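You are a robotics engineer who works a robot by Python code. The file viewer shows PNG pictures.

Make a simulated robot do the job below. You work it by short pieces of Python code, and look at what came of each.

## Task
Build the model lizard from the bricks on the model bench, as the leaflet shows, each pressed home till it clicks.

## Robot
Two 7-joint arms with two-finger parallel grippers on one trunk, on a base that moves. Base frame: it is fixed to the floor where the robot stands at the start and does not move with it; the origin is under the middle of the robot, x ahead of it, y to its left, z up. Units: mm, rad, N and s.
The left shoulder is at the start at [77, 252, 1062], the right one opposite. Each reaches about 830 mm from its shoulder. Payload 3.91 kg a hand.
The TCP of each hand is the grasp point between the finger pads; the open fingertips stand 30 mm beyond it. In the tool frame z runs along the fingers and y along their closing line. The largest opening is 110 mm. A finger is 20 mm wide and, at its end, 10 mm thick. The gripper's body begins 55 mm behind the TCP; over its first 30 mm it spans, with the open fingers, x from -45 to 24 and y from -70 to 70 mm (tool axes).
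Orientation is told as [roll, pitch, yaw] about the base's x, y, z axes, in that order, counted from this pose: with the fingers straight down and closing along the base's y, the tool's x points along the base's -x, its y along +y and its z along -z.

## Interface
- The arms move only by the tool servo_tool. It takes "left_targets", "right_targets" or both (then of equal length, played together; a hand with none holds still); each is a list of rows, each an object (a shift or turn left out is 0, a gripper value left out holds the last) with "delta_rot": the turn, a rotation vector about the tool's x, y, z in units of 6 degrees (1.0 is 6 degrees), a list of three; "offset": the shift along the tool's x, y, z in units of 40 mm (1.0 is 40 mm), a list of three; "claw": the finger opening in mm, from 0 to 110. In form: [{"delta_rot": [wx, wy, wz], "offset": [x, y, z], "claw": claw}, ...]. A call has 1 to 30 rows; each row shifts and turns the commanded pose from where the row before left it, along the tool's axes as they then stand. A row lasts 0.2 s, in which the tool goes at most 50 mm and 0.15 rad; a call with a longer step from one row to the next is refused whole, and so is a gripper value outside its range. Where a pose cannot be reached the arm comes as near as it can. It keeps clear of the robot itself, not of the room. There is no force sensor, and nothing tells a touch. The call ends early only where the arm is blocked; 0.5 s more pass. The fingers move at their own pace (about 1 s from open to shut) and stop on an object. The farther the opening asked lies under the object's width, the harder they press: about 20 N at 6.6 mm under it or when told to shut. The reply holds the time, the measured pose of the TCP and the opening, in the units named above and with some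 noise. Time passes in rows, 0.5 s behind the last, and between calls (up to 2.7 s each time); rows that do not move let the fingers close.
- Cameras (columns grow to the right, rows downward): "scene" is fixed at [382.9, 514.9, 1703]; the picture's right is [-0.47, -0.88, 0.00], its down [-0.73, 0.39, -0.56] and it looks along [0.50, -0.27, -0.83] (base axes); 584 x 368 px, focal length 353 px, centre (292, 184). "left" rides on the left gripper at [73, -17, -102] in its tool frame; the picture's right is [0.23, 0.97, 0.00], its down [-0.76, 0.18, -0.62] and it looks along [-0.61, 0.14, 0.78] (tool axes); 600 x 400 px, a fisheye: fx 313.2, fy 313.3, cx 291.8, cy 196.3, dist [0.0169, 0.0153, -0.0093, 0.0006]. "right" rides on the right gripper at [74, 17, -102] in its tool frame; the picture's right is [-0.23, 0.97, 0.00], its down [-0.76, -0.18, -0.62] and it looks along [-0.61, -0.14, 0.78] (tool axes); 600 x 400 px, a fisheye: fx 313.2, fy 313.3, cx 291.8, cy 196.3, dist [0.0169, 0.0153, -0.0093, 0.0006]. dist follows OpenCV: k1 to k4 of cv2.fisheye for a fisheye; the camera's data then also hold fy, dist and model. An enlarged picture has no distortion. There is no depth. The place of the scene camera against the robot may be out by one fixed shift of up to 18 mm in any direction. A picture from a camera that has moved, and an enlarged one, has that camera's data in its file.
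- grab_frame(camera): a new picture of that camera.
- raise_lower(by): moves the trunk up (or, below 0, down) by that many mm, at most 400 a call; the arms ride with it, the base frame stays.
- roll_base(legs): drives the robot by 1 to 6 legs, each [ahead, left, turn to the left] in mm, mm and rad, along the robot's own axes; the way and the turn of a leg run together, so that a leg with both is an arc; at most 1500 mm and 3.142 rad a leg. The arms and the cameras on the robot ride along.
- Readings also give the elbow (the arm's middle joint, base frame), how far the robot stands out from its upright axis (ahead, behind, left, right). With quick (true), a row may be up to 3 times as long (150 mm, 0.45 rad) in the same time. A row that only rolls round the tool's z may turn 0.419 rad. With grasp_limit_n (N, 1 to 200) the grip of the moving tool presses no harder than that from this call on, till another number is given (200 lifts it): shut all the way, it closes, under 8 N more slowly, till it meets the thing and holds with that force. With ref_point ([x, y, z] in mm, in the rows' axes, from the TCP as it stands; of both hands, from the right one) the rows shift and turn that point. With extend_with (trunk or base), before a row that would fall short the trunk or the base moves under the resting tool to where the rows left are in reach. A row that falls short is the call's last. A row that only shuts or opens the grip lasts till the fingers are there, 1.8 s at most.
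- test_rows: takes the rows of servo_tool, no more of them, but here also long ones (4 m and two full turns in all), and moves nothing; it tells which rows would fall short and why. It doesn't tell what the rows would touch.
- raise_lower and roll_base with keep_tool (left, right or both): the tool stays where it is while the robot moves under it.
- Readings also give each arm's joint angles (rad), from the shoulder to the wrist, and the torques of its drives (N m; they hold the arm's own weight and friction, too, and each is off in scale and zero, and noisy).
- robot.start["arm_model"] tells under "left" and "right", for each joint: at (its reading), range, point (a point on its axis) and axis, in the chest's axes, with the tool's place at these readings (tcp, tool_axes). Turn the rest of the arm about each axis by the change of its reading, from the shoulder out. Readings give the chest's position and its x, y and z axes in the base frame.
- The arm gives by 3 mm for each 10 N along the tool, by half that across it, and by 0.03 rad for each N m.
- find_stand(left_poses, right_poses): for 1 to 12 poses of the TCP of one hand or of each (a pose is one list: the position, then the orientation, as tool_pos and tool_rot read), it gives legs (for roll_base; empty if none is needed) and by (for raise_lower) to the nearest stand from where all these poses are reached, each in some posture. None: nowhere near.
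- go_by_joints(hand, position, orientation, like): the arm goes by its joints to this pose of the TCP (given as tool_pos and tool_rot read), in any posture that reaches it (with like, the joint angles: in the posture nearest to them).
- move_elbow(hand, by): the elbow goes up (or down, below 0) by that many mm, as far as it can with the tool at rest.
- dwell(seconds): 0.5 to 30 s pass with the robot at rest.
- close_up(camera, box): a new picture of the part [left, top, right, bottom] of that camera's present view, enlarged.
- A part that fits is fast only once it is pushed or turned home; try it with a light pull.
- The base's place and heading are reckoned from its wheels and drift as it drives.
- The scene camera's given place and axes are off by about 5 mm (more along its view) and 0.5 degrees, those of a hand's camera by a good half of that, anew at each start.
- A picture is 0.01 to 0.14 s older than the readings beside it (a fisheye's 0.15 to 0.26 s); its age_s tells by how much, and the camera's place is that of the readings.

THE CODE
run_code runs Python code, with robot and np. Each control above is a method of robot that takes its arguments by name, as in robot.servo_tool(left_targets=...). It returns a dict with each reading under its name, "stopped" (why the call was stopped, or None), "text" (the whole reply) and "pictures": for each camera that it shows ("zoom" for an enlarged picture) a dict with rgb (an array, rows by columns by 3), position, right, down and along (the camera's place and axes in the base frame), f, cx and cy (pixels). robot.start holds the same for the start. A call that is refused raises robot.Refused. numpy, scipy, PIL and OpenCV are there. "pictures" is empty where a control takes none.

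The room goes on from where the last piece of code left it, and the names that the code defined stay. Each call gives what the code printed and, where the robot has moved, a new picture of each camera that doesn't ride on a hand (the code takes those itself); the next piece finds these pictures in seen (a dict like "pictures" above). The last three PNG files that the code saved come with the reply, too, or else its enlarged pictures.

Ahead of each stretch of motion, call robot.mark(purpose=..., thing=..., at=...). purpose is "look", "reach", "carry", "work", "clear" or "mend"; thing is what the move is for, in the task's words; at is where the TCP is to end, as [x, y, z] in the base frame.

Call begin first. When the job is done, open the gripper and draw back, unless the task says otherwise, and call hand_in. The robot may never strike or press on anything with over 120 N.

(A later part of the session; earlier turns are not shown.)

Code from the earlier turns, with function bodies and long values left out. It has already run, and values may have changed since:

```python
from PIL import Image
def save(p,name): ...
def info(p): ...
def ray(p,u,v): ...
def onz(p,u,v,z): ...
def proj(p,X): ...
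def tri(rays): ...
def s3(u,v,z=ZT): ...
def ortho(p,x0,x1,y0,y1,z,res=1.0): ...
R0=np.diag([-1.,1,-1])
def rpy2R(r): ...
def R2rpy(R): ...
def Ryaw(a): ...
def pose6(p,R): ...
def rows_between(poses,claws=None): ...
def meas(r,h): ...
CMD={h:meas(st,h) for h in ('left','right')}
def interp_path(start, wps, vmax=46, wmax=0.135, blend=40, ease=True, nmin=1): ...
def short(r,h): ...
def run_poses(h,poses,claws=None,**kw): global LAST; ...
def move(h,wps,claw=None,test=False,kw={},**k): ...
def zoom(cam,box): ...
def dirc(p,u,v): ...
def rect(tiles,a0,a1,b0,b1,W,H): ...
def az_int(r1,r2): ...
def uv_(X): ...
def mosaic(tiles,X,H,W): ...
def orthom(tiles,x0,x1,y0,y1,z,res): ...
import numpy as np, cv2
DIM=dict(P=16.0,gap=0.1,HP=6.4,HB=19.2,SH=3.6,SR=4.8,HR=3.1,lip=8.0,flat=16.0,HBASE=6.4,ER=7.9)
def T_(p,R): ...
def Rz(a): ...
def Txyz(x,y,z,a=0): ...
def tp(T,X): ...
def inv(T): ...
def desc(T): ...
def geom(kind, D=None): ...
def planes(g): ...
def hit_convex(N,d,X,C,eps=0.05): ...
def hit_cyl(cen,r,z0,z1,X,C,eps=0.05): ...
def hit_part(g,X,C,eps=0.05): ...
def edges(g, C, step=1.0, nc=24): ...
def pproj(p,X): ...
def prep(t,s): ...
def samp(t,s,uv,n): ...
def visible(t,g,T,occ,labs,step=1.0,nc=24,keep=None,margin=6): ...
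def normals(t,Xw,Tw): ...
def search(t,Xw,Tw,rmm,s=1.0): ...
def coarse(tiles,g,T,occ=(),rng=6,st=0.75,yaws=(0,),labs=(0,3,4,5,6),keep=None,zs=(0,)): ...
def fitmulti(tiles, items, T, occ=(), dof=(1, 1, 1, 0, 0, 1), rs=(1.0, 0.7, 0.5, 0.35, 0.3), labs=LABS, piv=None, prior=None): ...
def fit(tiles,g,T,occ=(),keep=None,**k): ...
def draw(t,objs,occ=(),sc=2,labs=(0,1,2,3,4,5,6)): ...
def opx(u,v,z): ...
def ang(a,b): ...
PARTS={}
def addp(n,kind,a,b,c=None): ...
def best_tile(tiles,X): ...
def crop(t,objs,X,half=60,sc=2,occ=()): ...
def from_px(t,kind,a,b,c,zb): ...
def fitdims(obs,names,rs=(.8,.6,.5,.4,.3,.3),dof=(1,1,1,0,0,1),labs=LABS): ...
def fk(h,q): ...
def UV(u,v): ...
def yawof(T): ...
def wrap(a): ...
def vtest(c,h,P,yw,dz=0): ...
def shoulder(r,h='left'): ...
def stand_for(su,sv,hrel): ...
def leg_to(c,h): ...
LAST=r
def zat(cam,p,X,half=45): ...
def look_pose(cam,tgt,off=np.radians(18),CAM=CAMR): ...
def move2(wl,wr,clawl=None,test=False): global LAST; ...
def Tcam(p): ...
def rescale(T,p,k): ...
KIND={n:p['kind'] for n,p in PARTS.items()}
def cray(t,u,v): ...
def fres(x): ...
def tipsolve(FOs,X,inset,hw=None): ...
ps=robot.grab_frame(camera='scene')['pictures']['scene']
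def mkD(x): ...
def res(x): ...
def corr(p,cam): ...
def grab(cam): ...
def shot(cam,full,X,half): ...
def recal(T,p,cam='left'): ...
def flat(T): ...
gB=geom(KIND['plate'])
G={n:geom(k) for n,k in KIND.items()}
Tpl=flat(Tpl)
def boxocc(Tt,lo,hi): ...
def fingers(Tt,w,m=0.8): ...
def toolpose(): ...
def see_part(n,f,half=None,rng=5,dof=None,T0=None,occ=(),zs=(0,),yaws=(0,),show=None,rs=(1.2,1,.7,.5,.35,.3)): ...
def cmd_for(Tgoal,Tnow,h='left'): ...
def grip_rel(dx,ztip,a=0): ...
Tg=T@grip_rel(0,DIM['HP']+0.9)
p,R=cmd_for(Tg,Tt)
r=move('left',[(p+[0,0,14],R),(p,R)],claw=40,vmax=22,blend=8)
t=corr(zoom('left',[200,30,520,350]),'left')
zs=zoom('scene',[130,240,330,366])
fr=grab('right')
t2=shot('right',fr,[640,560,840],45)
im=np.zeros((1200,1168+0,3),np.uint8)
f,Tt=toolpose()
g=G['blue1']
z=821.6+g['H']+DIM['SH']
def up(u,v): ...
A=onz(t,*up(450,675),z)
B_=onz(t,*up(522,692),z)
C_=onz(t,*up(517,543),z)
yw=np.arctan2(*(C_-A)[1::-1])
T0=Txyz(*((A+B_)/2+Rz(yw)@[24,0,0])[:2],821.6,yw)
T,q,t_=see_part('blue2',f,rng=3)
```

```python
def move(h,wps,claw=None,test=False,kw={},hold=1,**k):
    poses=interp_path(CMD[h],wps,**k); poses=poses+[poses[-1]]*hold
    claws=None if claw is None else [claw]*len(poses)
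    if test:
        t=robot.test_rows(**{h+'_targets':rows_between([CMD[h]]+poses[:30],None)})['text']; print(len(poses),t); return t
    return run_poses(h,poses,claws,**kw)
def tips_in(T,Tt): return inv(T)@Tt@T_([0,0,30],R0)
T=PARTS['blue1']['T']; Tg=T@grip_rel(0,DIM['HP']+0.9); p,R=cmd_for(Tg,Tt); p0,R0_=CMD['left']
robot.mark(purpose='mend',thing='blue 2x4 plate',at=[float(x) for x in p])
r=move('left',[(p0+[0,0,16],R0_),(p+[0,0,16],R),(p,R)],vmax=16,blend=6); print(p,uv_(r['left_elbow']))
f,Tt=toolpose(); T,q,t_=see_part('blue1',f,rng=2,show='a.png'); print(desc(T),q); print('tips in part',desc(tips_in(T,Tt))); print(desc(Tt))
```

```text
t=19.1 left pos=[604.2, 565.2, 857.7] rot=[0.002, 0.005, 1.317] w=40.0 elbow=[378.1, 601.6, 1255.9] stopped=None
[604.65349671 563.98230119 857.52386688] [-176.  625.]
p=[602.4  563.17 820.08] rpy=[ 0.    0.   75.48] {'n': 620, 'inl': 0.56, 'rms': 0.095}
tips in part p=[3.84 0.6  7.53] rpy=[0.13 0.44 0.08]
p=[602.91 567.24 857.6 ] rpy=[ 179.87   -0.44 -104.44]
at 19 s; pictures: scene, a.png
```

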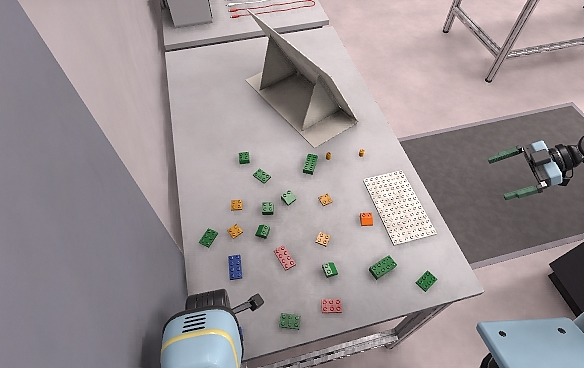

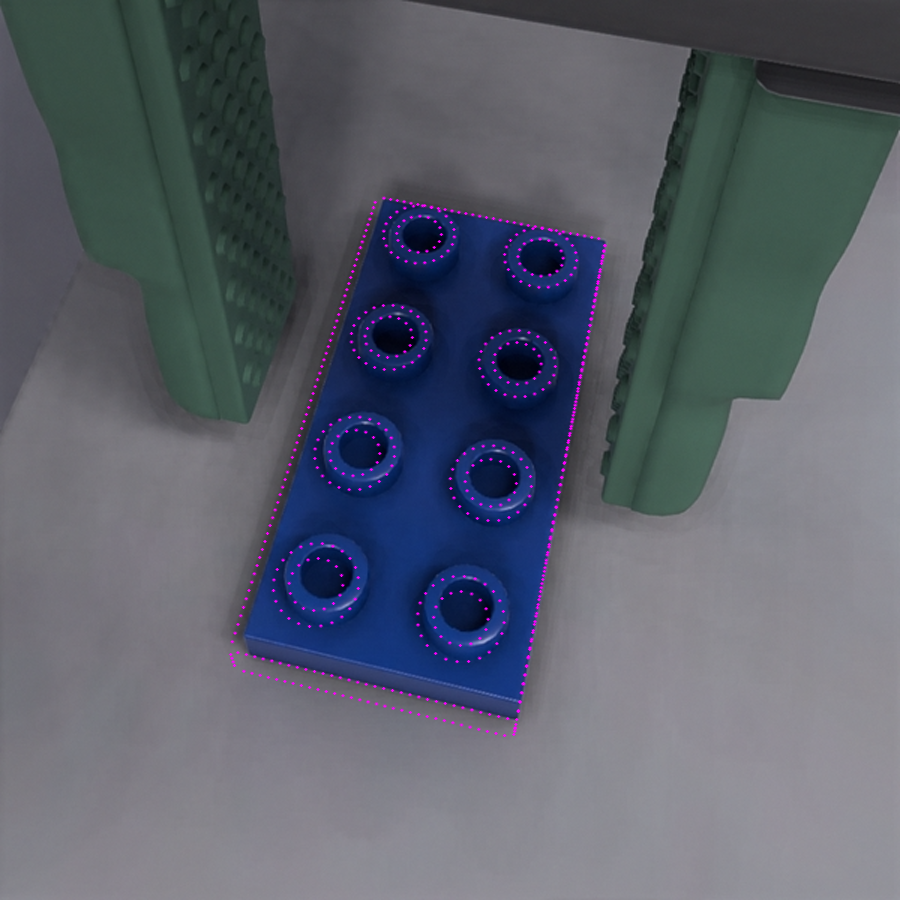

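```python
T,q,t_=see_part('blue1',f,rng=5,zs=(-6,-4,-2,0,2),dof=(1,)*6,rs=(1.5,1.2,1,.7,.5,.35,.3)); print(desc(T),q); print('tips in part',desc(tips_in(T,Tt)),f['age_s'])
r=robot.dwell(seconds=0.5); LAST=r; print(short(r,'left'))
f,Tt=toolpose(); print(desc(Tt),f['age_s'])
T,q,t_=see_part('blue1',f,rng=5,zs=(-6,-4,-2,0,2),dof=(1,)*6,rs=(1.5,1.2,1,.7,.5,.35,.3),show='a.png'); print(desc(T),q); print('tips in part',desc(tips_in(T,Tt)))
```

```text
p=[603.23 566.21 815.61] rpy=[-7.000e-02  5.000e-02  7.553e+01] {'n': 620, 'inl': 0.94, 'rms': 0.052}
tips in part p=[ 0.67  0.62 11.99] rpy=[0.2  0.39 0.03] 0.249
t=19.6 left pos=[604.4, 564.9, 858.2] rot=[0.0, 0.005, 1.317] w=40.0 elbow=[379.8, 602.3, 1257.3] stopped=None
p=[603.14 567.   858.08] rpy=[ 179.93   -0.45 -104.48] 0.225
p=[603.63 565.49 821.66] rpy=[-0.18  0.08 75.5 ] {'n': 620, 'inl': 0.95, 'rms': 0.056}
tips in part p=[1.09 0.86 6.42] rpy=[0.25 0.37 0.03]
at 20 s; pictures: scene, a.png
```

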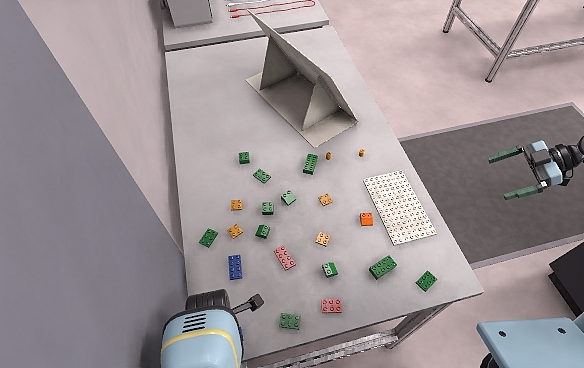

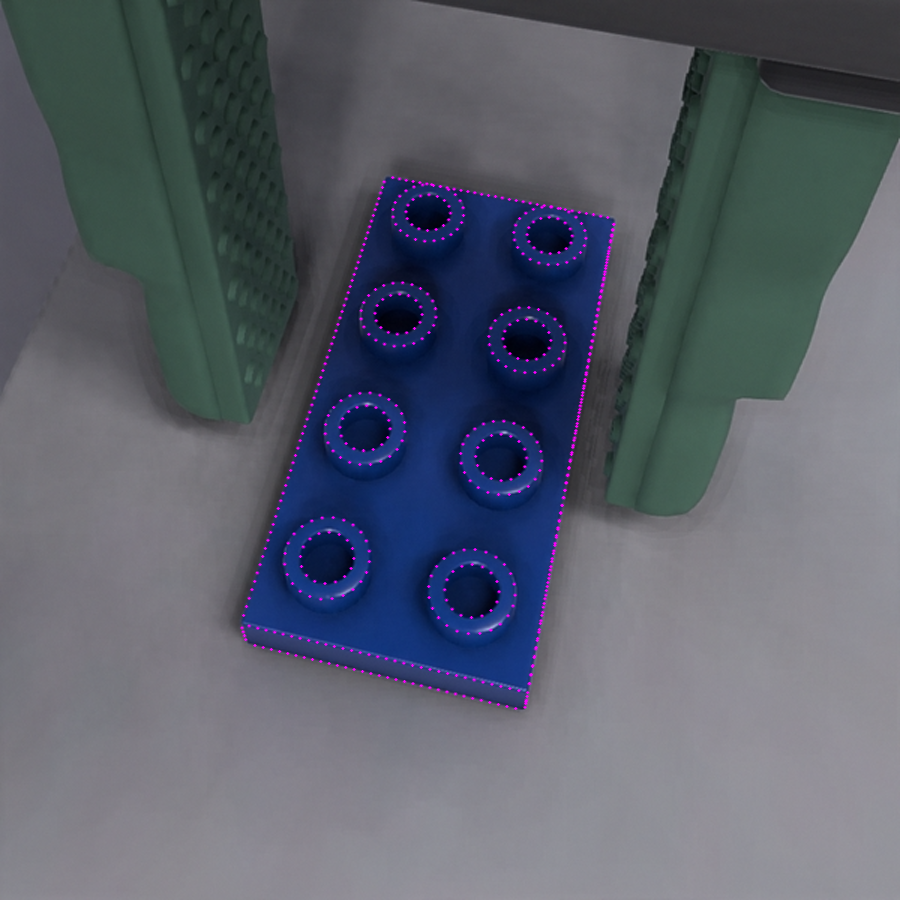

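```python
import functools
def move(h,wps,claw=None,test=False,kw={},hold=0,**k):
    poses=interp_path(CMD[h],wps,**k); poses=poses+[poses[-1]]*hold
    claws=None if claw is None else [claw]*len(poses)
    if test:
        t=robot.test_rows(**{h+'_targets':rows_between([CMD[h]]+poses[:30],None)})['text']; print(len(poses),t); return t
    print('rows',len(poses),end=' '); return run_poses(h,poses,claws,**kw)
def rest(s=0.5):
    global LAST
    LAST=robot.dwell(seconds=s); return LAST
p,R=CMD['left']; p=p+T[:3,:3]@[-0.9,-0.7,0.6]
robot.mark(purpose='reach',thing='blue 2x4 plate',at=[float(x) for x in p])
r=run_poses('left',[(p,R),(p,R)],[None,0])
f,Tt=toolpose(); T,q,t_=see_part('blue1',f,rng=2,dof=(1,)*6,show='a.png'); print(desc(T),q); print('tips in part',desc(tips_in(T,Tt)))
```

```text
t=20.3 left pos=[604.6, 563.1, 858.2] rot=[0.0, 0.005, 1.317] w=25.0 elbow=[379.9, 602.9, 1256.6] stopped=None
p=[604.1  565.79 822.09] rpy=[-9.000e-02  1.000e-02  7.547e+01] {'n': 471, 'inl': 0.94, 'rms': 0.054}
tips in part p=[-0.31 -0.41  6.65] rpy=[0.12 0.38 0.03]
at 20 s; pictures: scene, a.png
```

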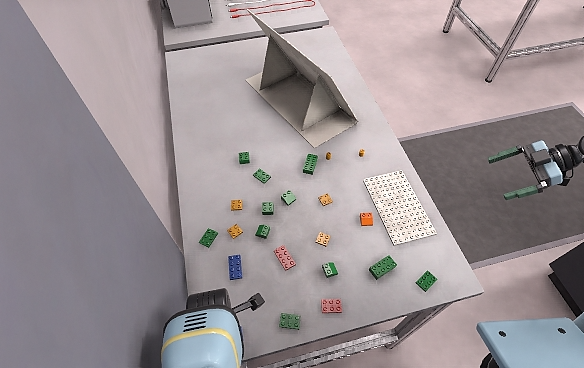

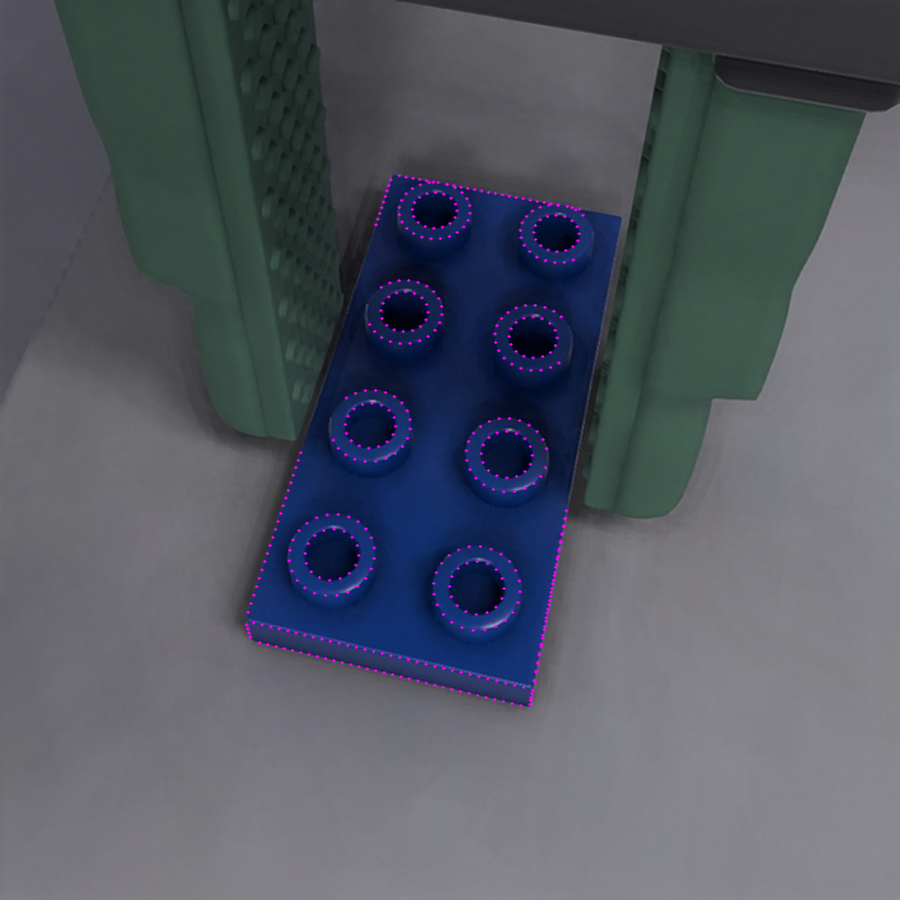

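```python
HELD=inv(Tt)@T
p,R=CMD['left']
robot.mark(purpose='carry',thing='blue 2x4 plate',at=[float(x) for x in p+[0,-15,45]])
r=move('left',[(p+[0,0,25],R),(p+[0,-15,45],R)],vmax=30,blend=10)
f,Tt=toolpose(); T,q,t_=see_part('blue1',f,T0=Tt@HELD,rng=2,dof=(1,)*6,show='a.png'); print(desc(T),q); print('tips in part',desc(tips_in(T,Tt)))
```

```text
rows 3 t=21.4 left pos=[603.8, 547.0, 902.8] rot=[0.0, 0.005, 1.317] w=25.0 elbow=[359.2, 606.7, 1273.7] stopped=None
p=[604.33 549.48 867.76] rpy=[-2.700e-01 -4.000e-02  7.547e+01] {'n': 467, 'inl': 0.89, 'rms': 0.056}
tips in part p=[-0.34  0.23  6.65] rpy=[0.2  0.44 0.06]
at 21 s; pictures: scene, a.png
```

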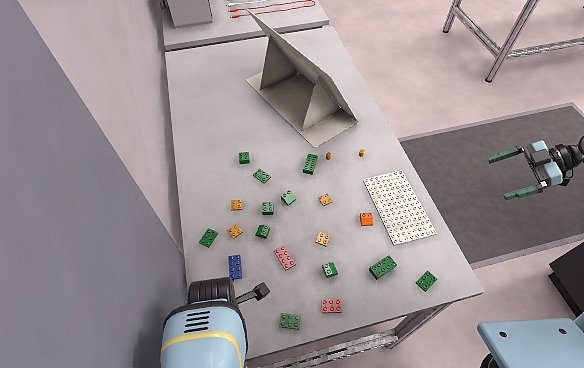

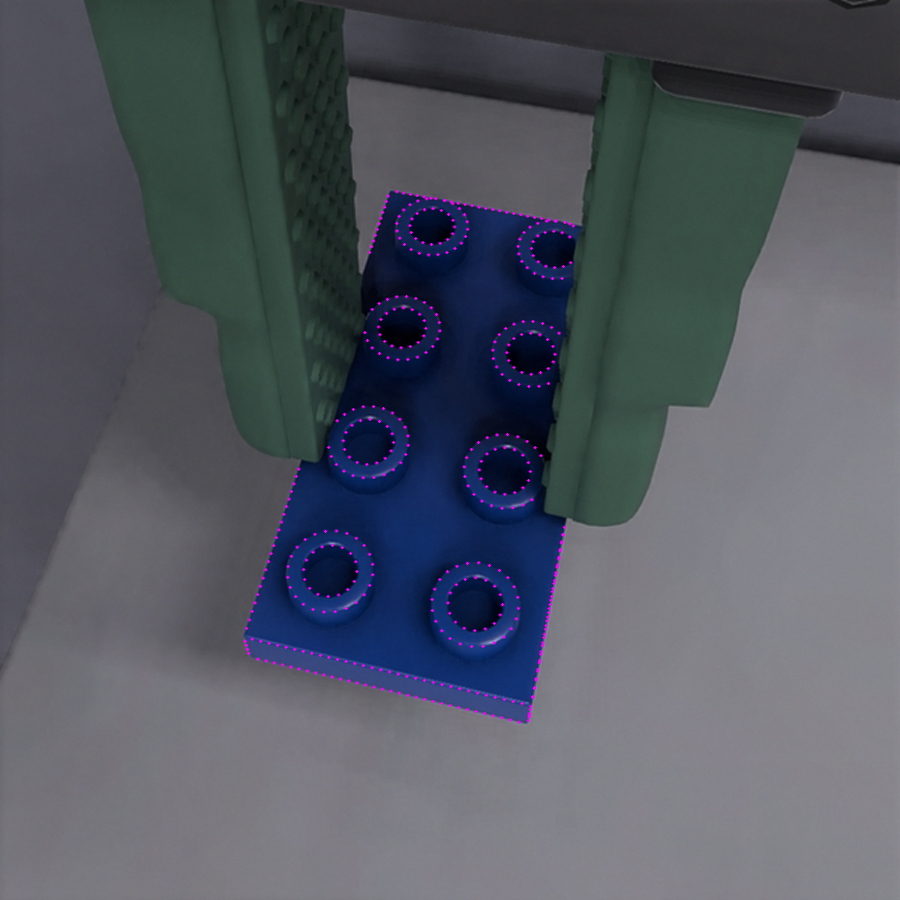

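```python
HELD=inv(Tt)@T
LV=6.4
def seat(i,j,l,a=0): return Txyz((i-7)*16,(j-4)*16,DIM['HBASE']+l*LV,a)
PLACED=[]   # (name, pose in the plate's frame)
def see_plate(f,held=None,rng=3,halves=(100,),at=None,T0=None,zs=(0,),tiles=None):
    T0=Tpl if T0 is None else T0
    oc=fingers(f['tool'],LAST['left_gripper_width'])+([(G[held[0]],held[1],-0.6)] if held else [])
    at=tp(f['tool'],[0,0,38]) if at is None else at
    ts=tiles or [shot('left',f,at,h) for h in halves]
    ocp=oc+[(G[n],T0@S) for n,S in PLACED]
    T=coarse(ts[:1],gB,T0,ocp,rng=rng,st=0.6,labs=(0,4,5,6),zs=zs) if rng else T0
    piv=tp(inv(T),at)
    T,q=fitmulti(ts,[(gB,np.eye(4),None)]+[(G[n],S,None) for n,S in PLACED],T,oc,dof=(1,)*6,rs=(1.2,1,.7,.5,.35,.3),labs=(0,1,3,4,5,6),piv=piv)
    return T,q,ts
def see_both(n,S,show='a.png',rng=3,side=True,zs=(0,)):
    global HELD,Tpl,Tt,Tp,Tb,f
    f,Tt=toolpose()
    Tp,q1,t1=see_part(n,f,T0=Tt@HELD,rng=1.8,dof=(1,1,1,1,1,int(KIND[n][0]!='round')),zs=zs); HELD=inv(Tt)@Tp
    Tb,q2,ts=see_plate(f,(n,Tp),rng=rng,halves=(110,))
    E=inv(Tb@S)@Tp
    print('plate',desc(Tb),q2); print('tips in part',desc(tips_in(Tp,Tt)),q1); print('PART vs SEAT',desc(E))
    Tpl=flat(Tb)
    if show:
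        oc=fingers(Tt,LAST['left_gripper_width'])
        im=draw(ts[0],[(gB,Tb,(255,0,0)),(G[n],Tp,(255,0,255))]+[(G[m],Tb@Sm,(0,255,255)) for m,Sm in PLACED],oc,sc=1.5)[::-1,::-1]
        if side:
            fr=grab('right'); t=shot('right',fr,tp(Tb@S,[0,0,8]),42); im=np.hstack([im,cv2.resize(np.asarray(t['rgb'])[::-1,::-1],(900,900),interpolation=cv2.INTER_CUBIC)])
        Image.fromarray(im).save(show)
    return E
S=seat(6,4,0)
Tg=Tpl@S@Txyz(0,0,10)@inv(HELD); p,R=cmd_for(Tg,Tt); p0,R0_=CMD['left']
wps=[(p+[0,0,38]+(p0-p)*[.12,.12,0],R),(p+[0,0,12],R),(p,R)]
t=move('left',wps,test=True,blend=20)
if 'every row' in t:
    robot.mark(purpose='carry',thing='blue 2x4 plate',at=[float(x) for x in p])
    move('left',wps,blend=20); print(p); E=see_both('blue1',S,rng=4)
```

```text
15 every row is in reach
rows 15 t=24.9 left pos=[685.4, -0.4, 874.7] rot=[0.006, 0.006, -0.231] w=25.0 elbow=[592.8, 284.6, 1143.7] stopped=None
[6.84864651e+02 4.43883541e-01 8.73198174e+02]
plate p=[701.76  -1.54 821.1 ] rpy=[ -0.27  -0.11 -13.12] {'n': 1590, 'inl': 0.95, 'rms': 0.07}
tips in part p=[-0.2   0.29  6.43] rpy=[0.18 0.42 0.09] {'n': 468, 'inl': 0.9, 'rms': 0.079}
PART vs SEAT p=[-0.63 -0.76 11.78] rpy=[ 0.55  0.07 -0.16]
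at 25 s; pictures: scene, a.png
```

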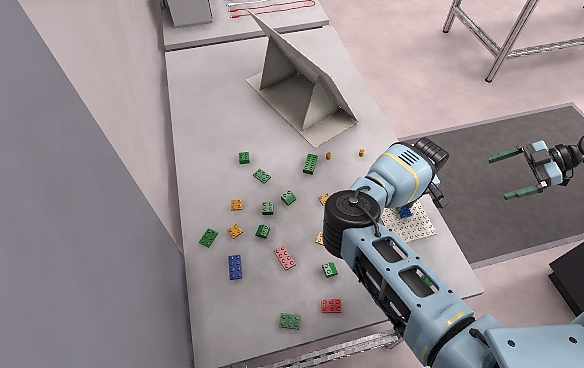

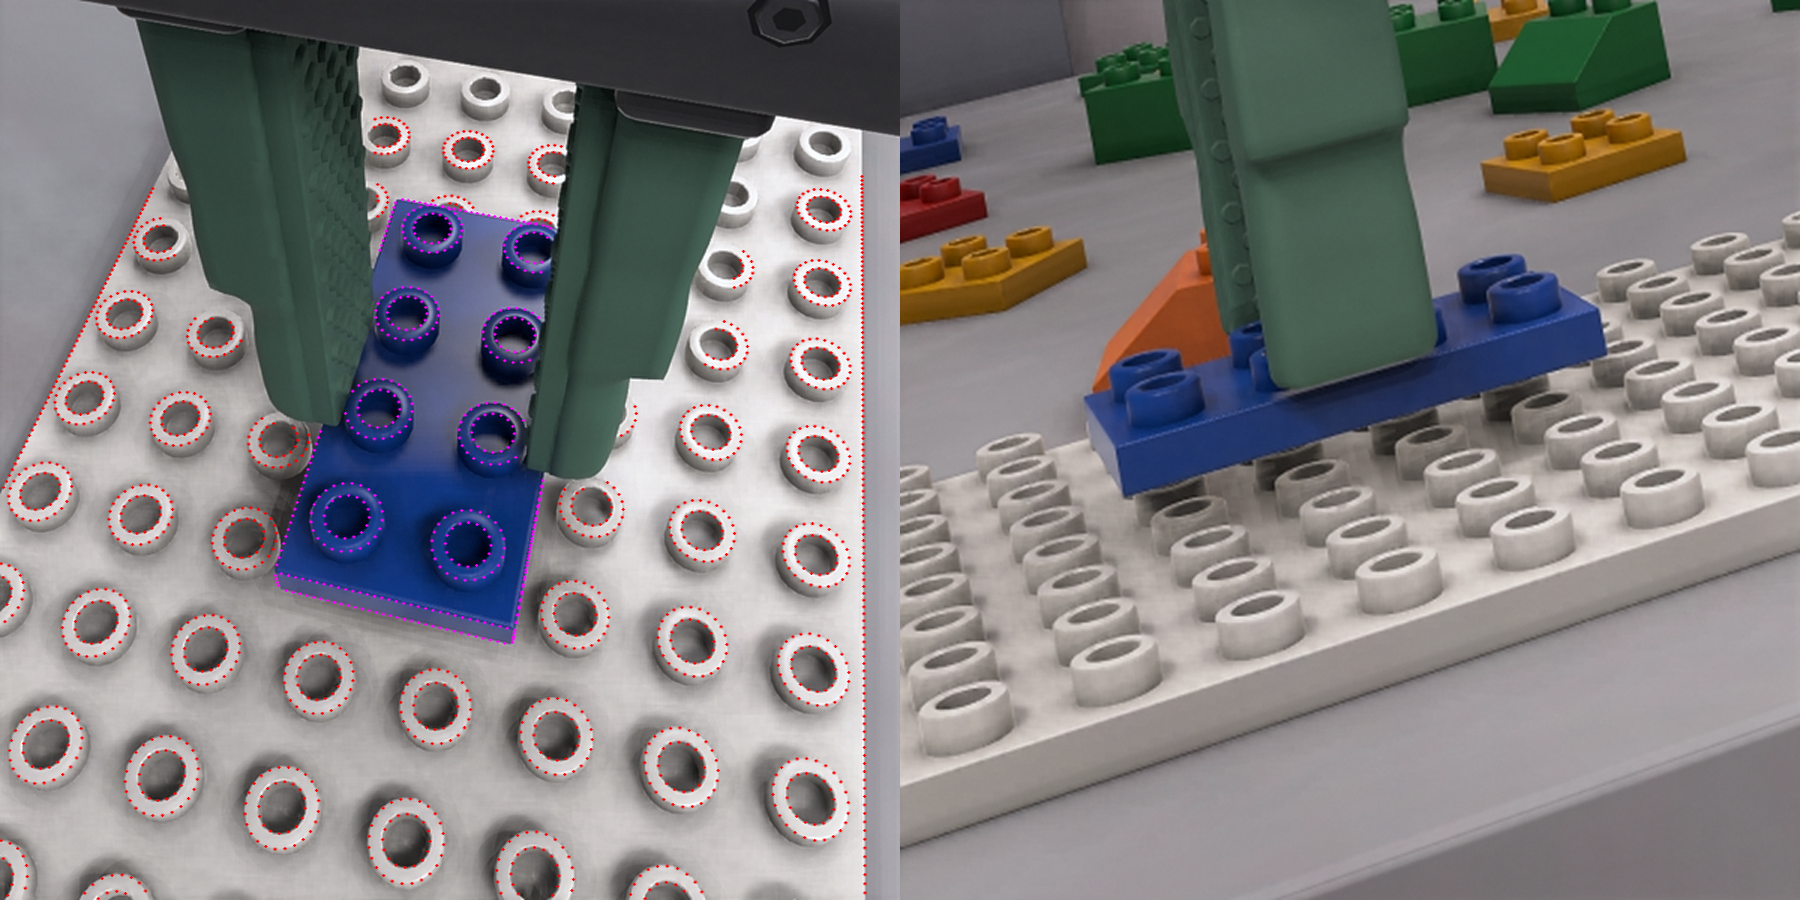

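```python
def goal(S,dz,dx=0,dy=0): return cmd_for(Tb@S@Txyz(dx,dy,dz)@inv(HELD),Tt)
p,R=goal(S,5.0)
robot.mark(purpose='carry',thing='blue 2x4 plate',at=[float(x) for x in p])
move('left',[(p,R)]); E=see_both('blue1',S,rng=1.2); print(LAST['left_joint torques'])
```

```text
rows 1 t=25.4 left pos=[685.6, 2.6, 868.5] rot=[-0.006, 0.002, -0.23] w=25.0 elbow=[592.7, 288.1, 1140.3] stopped=None
plate p=[700.86  -1.19 819.43] rpy=[ -0.75  -0.2  -13.27] {'n': 1562, 'inl': 0.92, 'rms': 0.066}
tips in part p=[-0.19  0.3   6.46] rpy=[0.17 0.39 0.09] {'n': 471, 'inl': 0.91, 'rms': 0.077}
PART vs SEAT p=[-0.29 -1.14  6.73] rpy=[ 0.37 -0.04 -0.06]
[17.39, 1.11, 7.12, -0.3, -0.15, 0.08, 0.02]
at 25 s; pictures: scene, a.png
```

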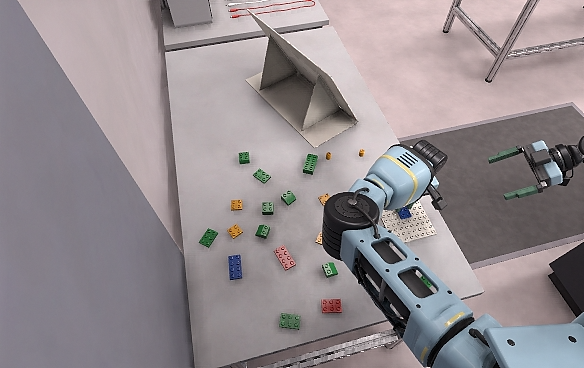

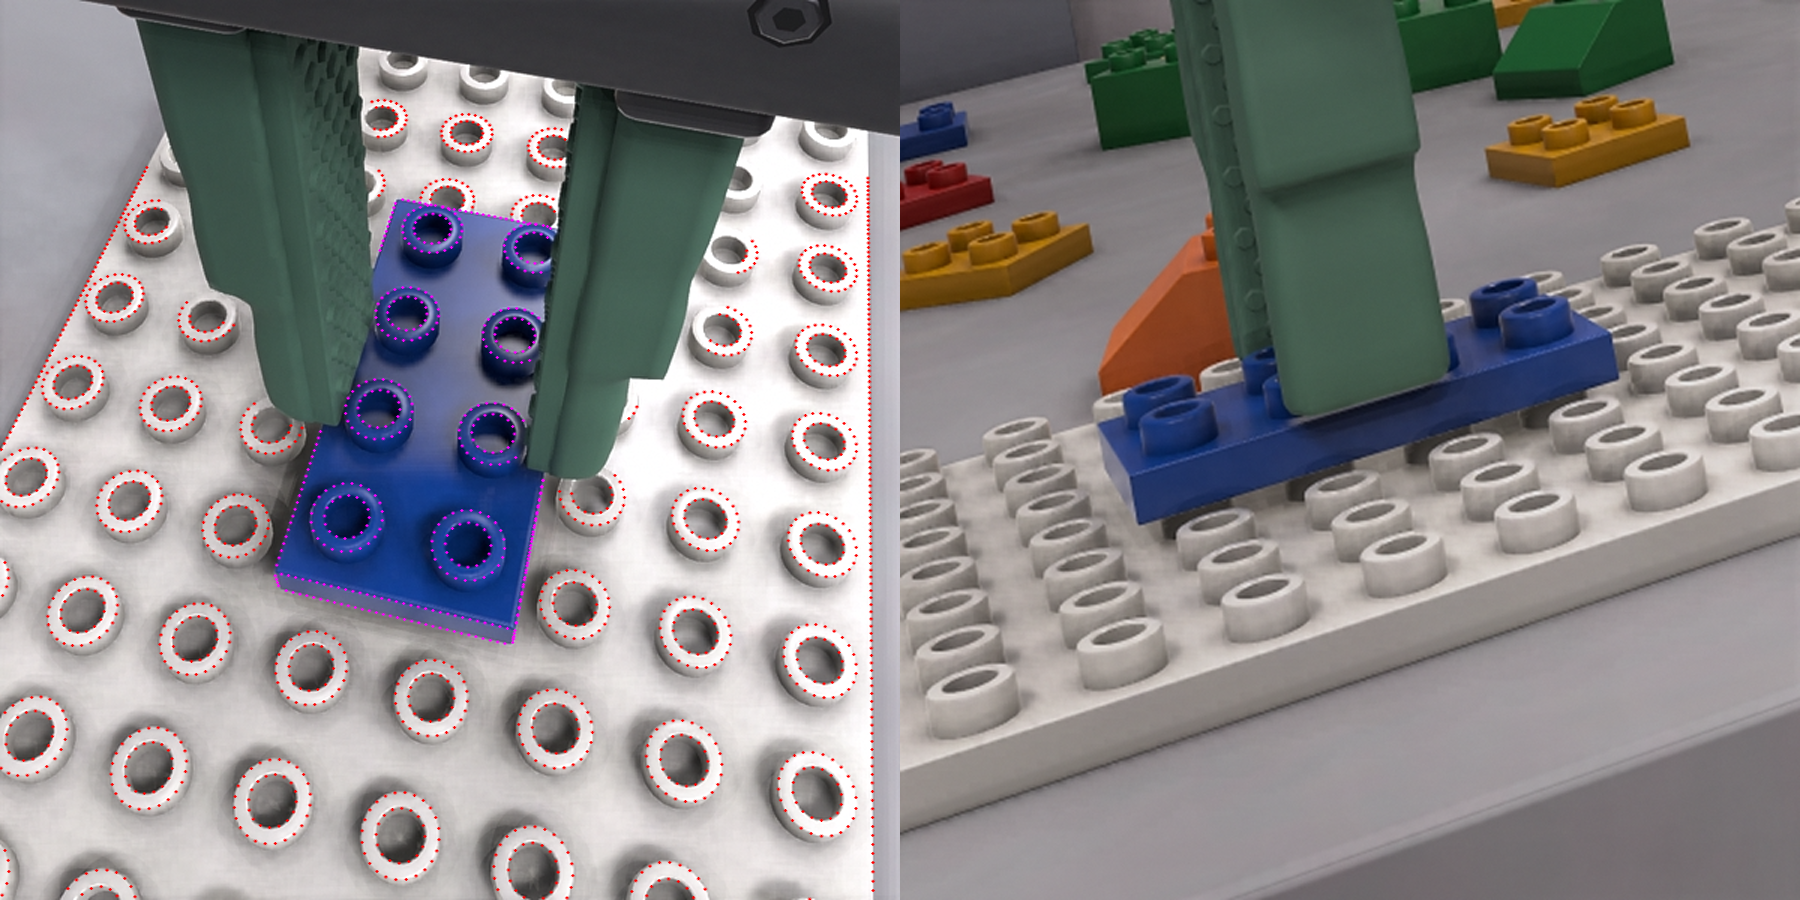

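```python
rest(); print(short(LAST,'left')); E=see_both('blue1',S,rng=2); print(LAST['left_joint torques'],desc(Tt),CMD['left'][0],R2rpy(CMD['left'][1]))
```

```text
t=25.9 left pos=[685.6, 2.6, 868.5] rot=[-0.004, 0.002, -0.23] w=25.0 elbow=[593.4, 286.1, 1137.3] stopped=None
plate p=[700.76  -1.38 821.49] rpy=[ -0.12   0.05 -13.28] {'n': 1552, 'inl': 0.96, 'rms': 0.067}
tips in part p=[-0.15  0.3   6.38] rpy=[0.08 0.19 0.08] {'n': 470, 'inl': 0.88, 'rms': 0.072}
PART vs SEAT p=[-0.32 -0.85  4.65] rpy=[-0.12 -0.04 -0.06]
[18.32, 1.78, 6.73, 0.47, -0.16, 0.12, 0.06] p=[684.74   1.97 868.32] rpy=[-179.84   -0.2   166.74] [685.6862871    1.35572884 866.41354188] [-0.00389517  0.0018464  -0.22796744]
at 26 s; pictures: scene, a.png
```

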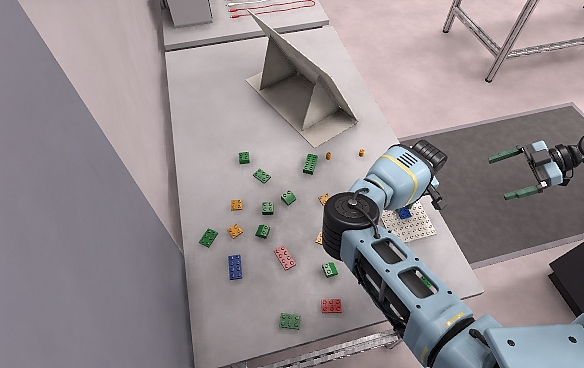

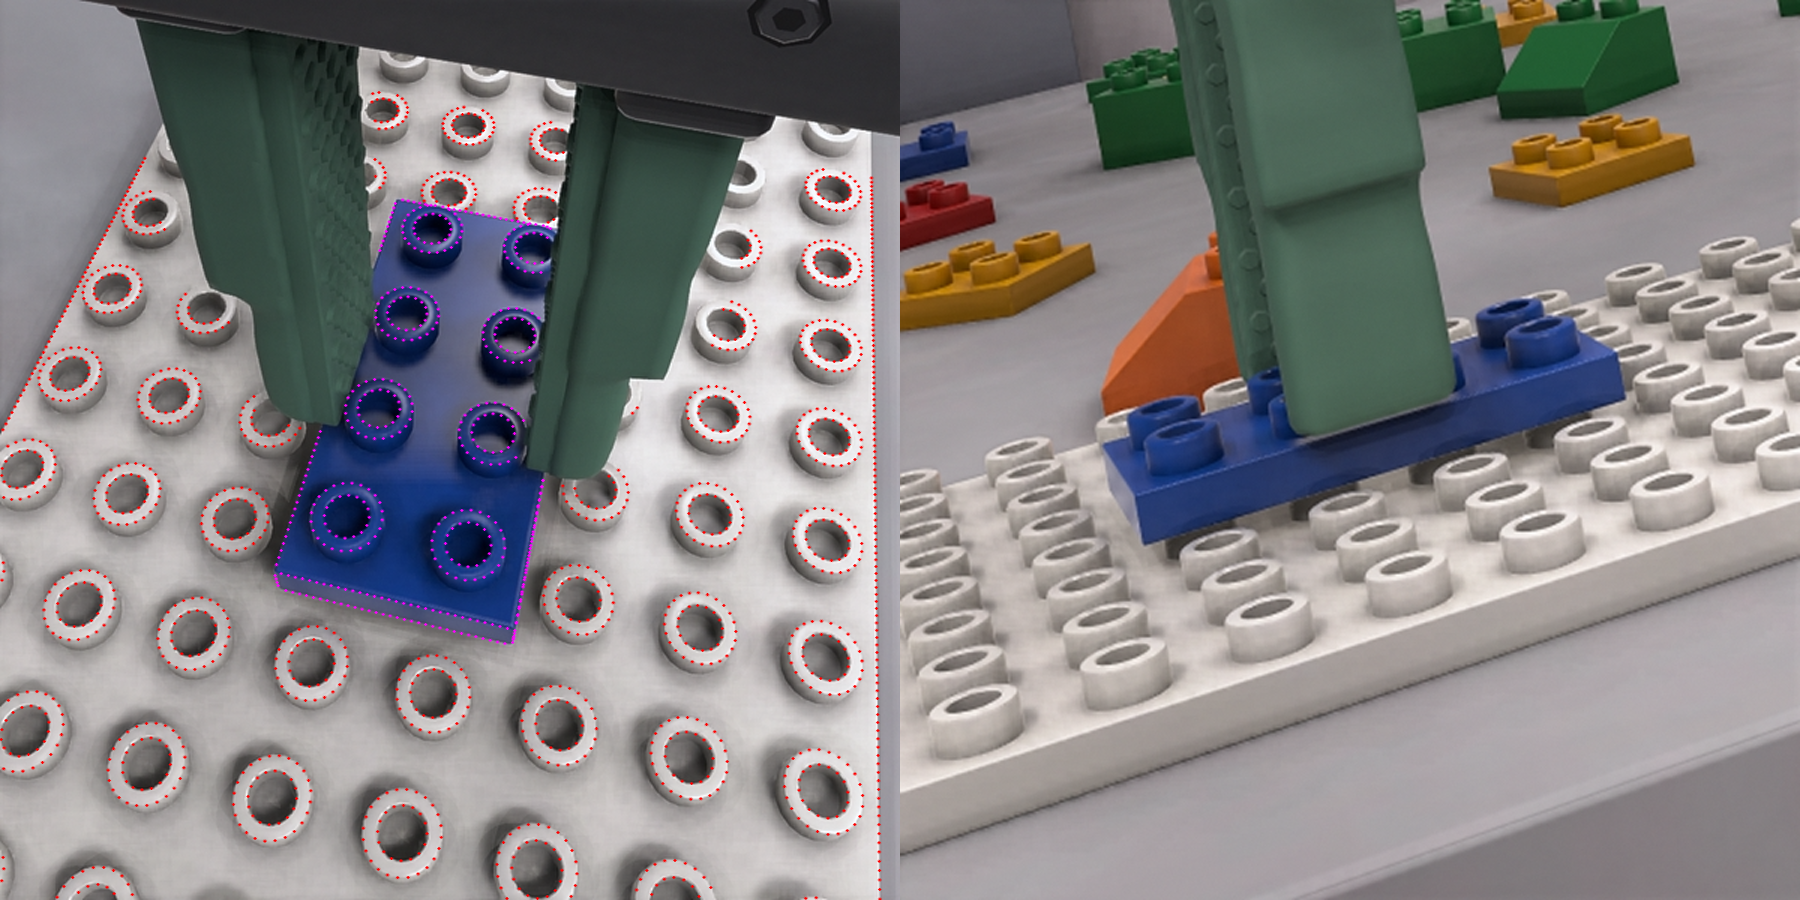

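```python
p,R=goal(S,4.7); p2,_=goal(S,1.5)
robot.mark(purpose='work',thing='blue 2x4 plate',at=[float(x) for x in p2])
run_poses('left',[(p,R),(p2,R)]); rest(); E=see_both('blue1',S,rng=1.5); print(LAST['left_joint torques'],desc(Tt),CMD['left'][0])
```

```text
t=26.5 left pos=[685.6, 2.5, 868.2] rot=[-0.004, 0.0, -0.23] w=25.0 elbow=[591.2, 284.9, 1137.7] stopped=None
plate p=[ 7.0146e+02 -4.7000e-01  8.2148e+02] rpy=[ -0.11   0.14 -13.26] {'n': 1554, 'inl': 0.92, 'rms': 0.064}
tips in part p=[-0.14  0.26  6.24] rpy=[-0.64  0.    0.04] {'n': 446, 'inl': 0.89, 'rms': 0.077}
PART vs SEAT p=[-0.3  -0.81  4.5 ] rpy=[ 0.61 -0.04 -0.02]
[15.2, 1.52, 5.46, -0.19, -0.23, 0.43, 0.15] p=[685.43   2.78 868.06] rpy=[-1.7986e+02 -1.0000e-01  1.6676e+02] [686.19421685   2.02350233 863.26513213]
at 27 s; pictures: scene, a.png
```

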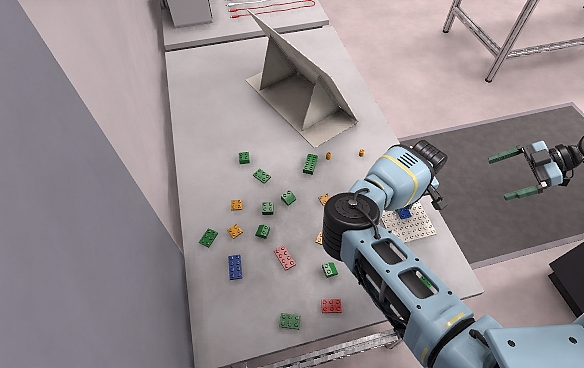

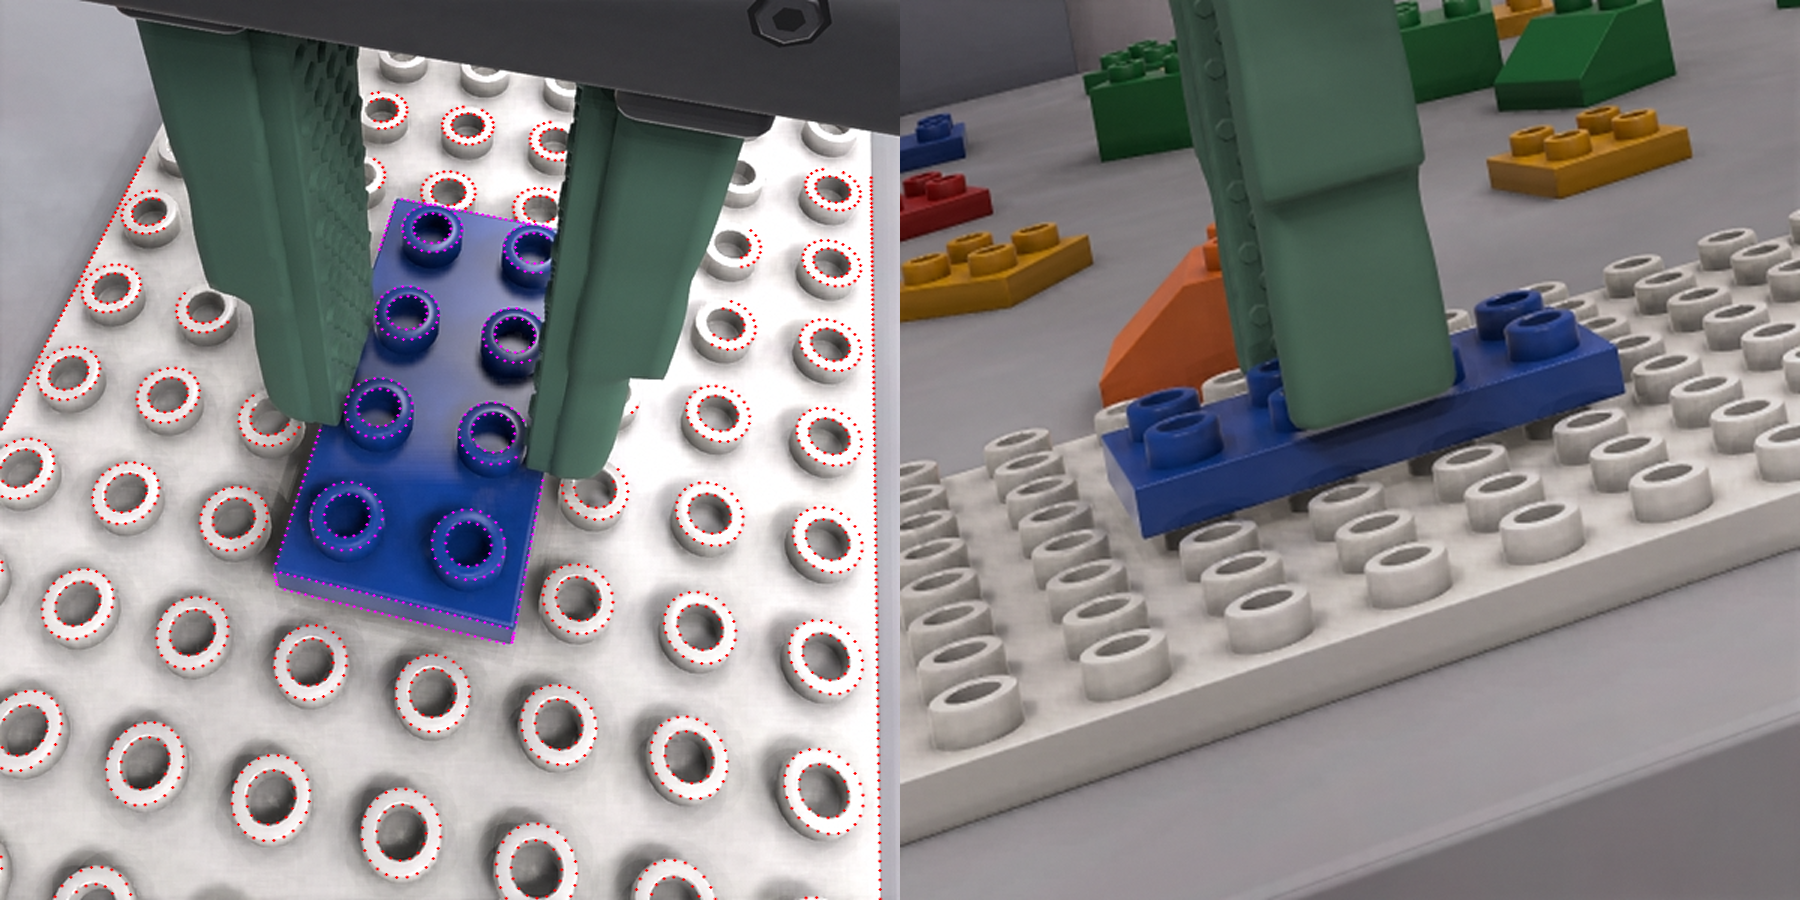

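```python
p,R=CMD['left']; p=p.copy(); p[2]=867.8
robot.mark(purpose='mend',thing='blue 2x4 plate',at=[float(x) for x in p])
run_poses('left',[(p,R)]); rest(); E=see_both('blue1',S,rng=1.5); print(LAST['left_joint torques'],desc(Tt),CMD['left'][0])
```

```text
t=27.7 left pos=[685.5, 2.2, 867.6] rot=[-0.006, -0.003, -0.23] w=25.0 elbow=[591.0, 287.8, 1140.0] stopped=None
plate p=[ 7.0252e+02 -5.6000e-01  8.2168e+02] rpy=[ -0.15   0.02 -13.2 ] {'n': 1553, 'inl': 0.96, 'rms': 0.067}
tips in part p=[-0.12  0.26  6.19] rpy=[-0.62 -0.03  0.05] {'n': 446, 'inl': 0.88, 'rms': 0.074}
PART vs SEAT p=[-0.06  0.    4.04] rpy=[ 0.52 -0.03 -0.03]
[19.04, 1.4, 7.79, -0.05, -0.14, 0.08, 0.06] p=[686.83   3.52 867.72] rpy=[-1.7975e+02  4.0000e-02  1.6682e+02] [686.19421685   2.02350233 867.8       ]
at 28 s; pictures: scene, a.png
```

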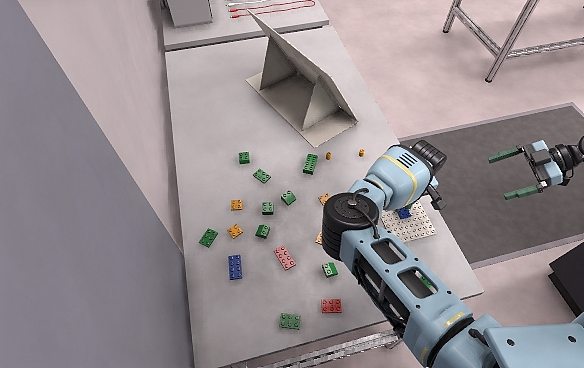

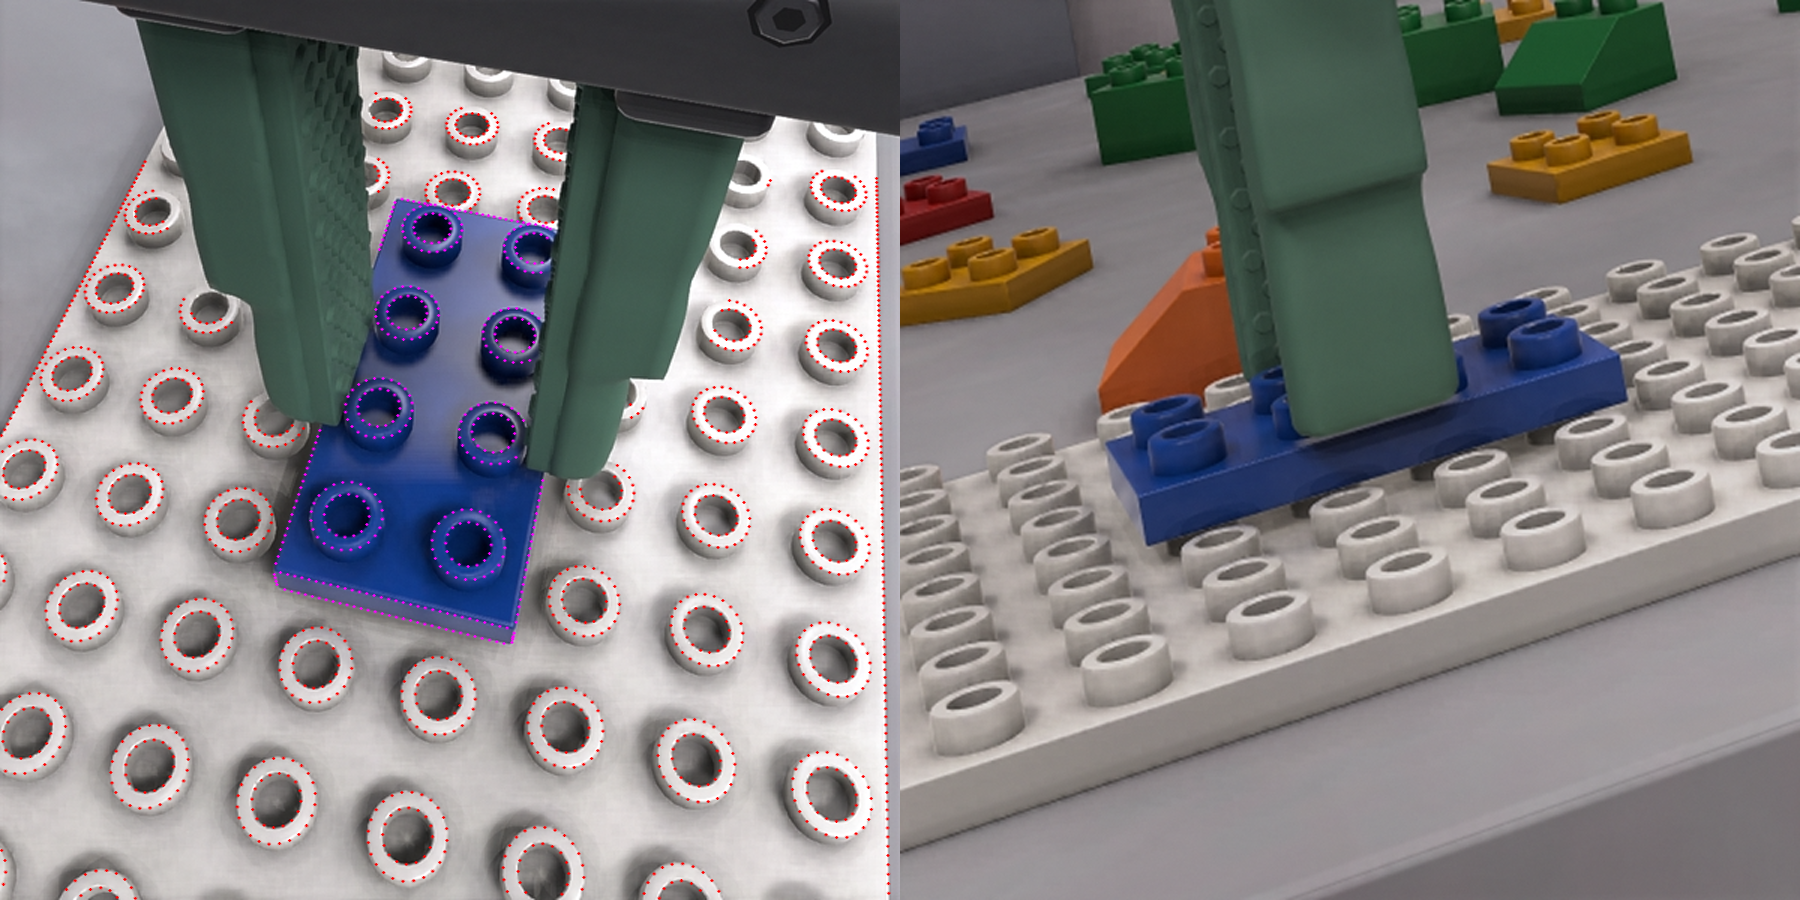

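```python
p0,R=CMD['left']; Z0=p0[2]-E[2,3]
def at_z(z): 
    p=CMD['left'][0].copy(); p[2]=z; return (p,CMD['left'][1])
robot.mark(purpose='work',thing='blue 2x4 plate',at=[float(x) for x in at_z(Z0)[0]])
run_poses('left',[at_z(Z0+1.5),at_z(Z0-1)]); rest(); E=see_both('blue1',S,rng=1.5); print(LAST['left_joint torques'],desc(Tt),CMD['left'][0]-[0,0,Z0])
```

```text
t=28.9 left pos=[685.6, 2.5, 867.2] rot=[-0.004, -0.003, -0.23] w=25.0 elbow=[592.2, 283.6, 1136.9] stopped=None
plate p=[ 7.0262e+02 -4.1000e-01  8.2174e+02] rpy=[ -0.15   0.02 -13.2 ] {'n': 1549, 'inl': 0.96, 'rms': 0.066}
tips in part p=[-0.12  0.24  6.19] rpy=[-0.63 -0.05  0.06] {'n': 446, 'inl': 0.88, 'rms': 0.075}
PART vs SEAT p=[-0.06 -0.01  3.63] rpy=[ 0.61 -0.04 -0.01]
[14.94, 1.38, 6.07, -0.14, -0.12, 0.7, 0.09] p=[686.9    3.58 867.37] rpy=[-1.7983e+02  7.0000e-02  1.6685e+02] [686.19421685   2.02350233  -1.        ]
at 29 s; pictures: scene, a.png
```

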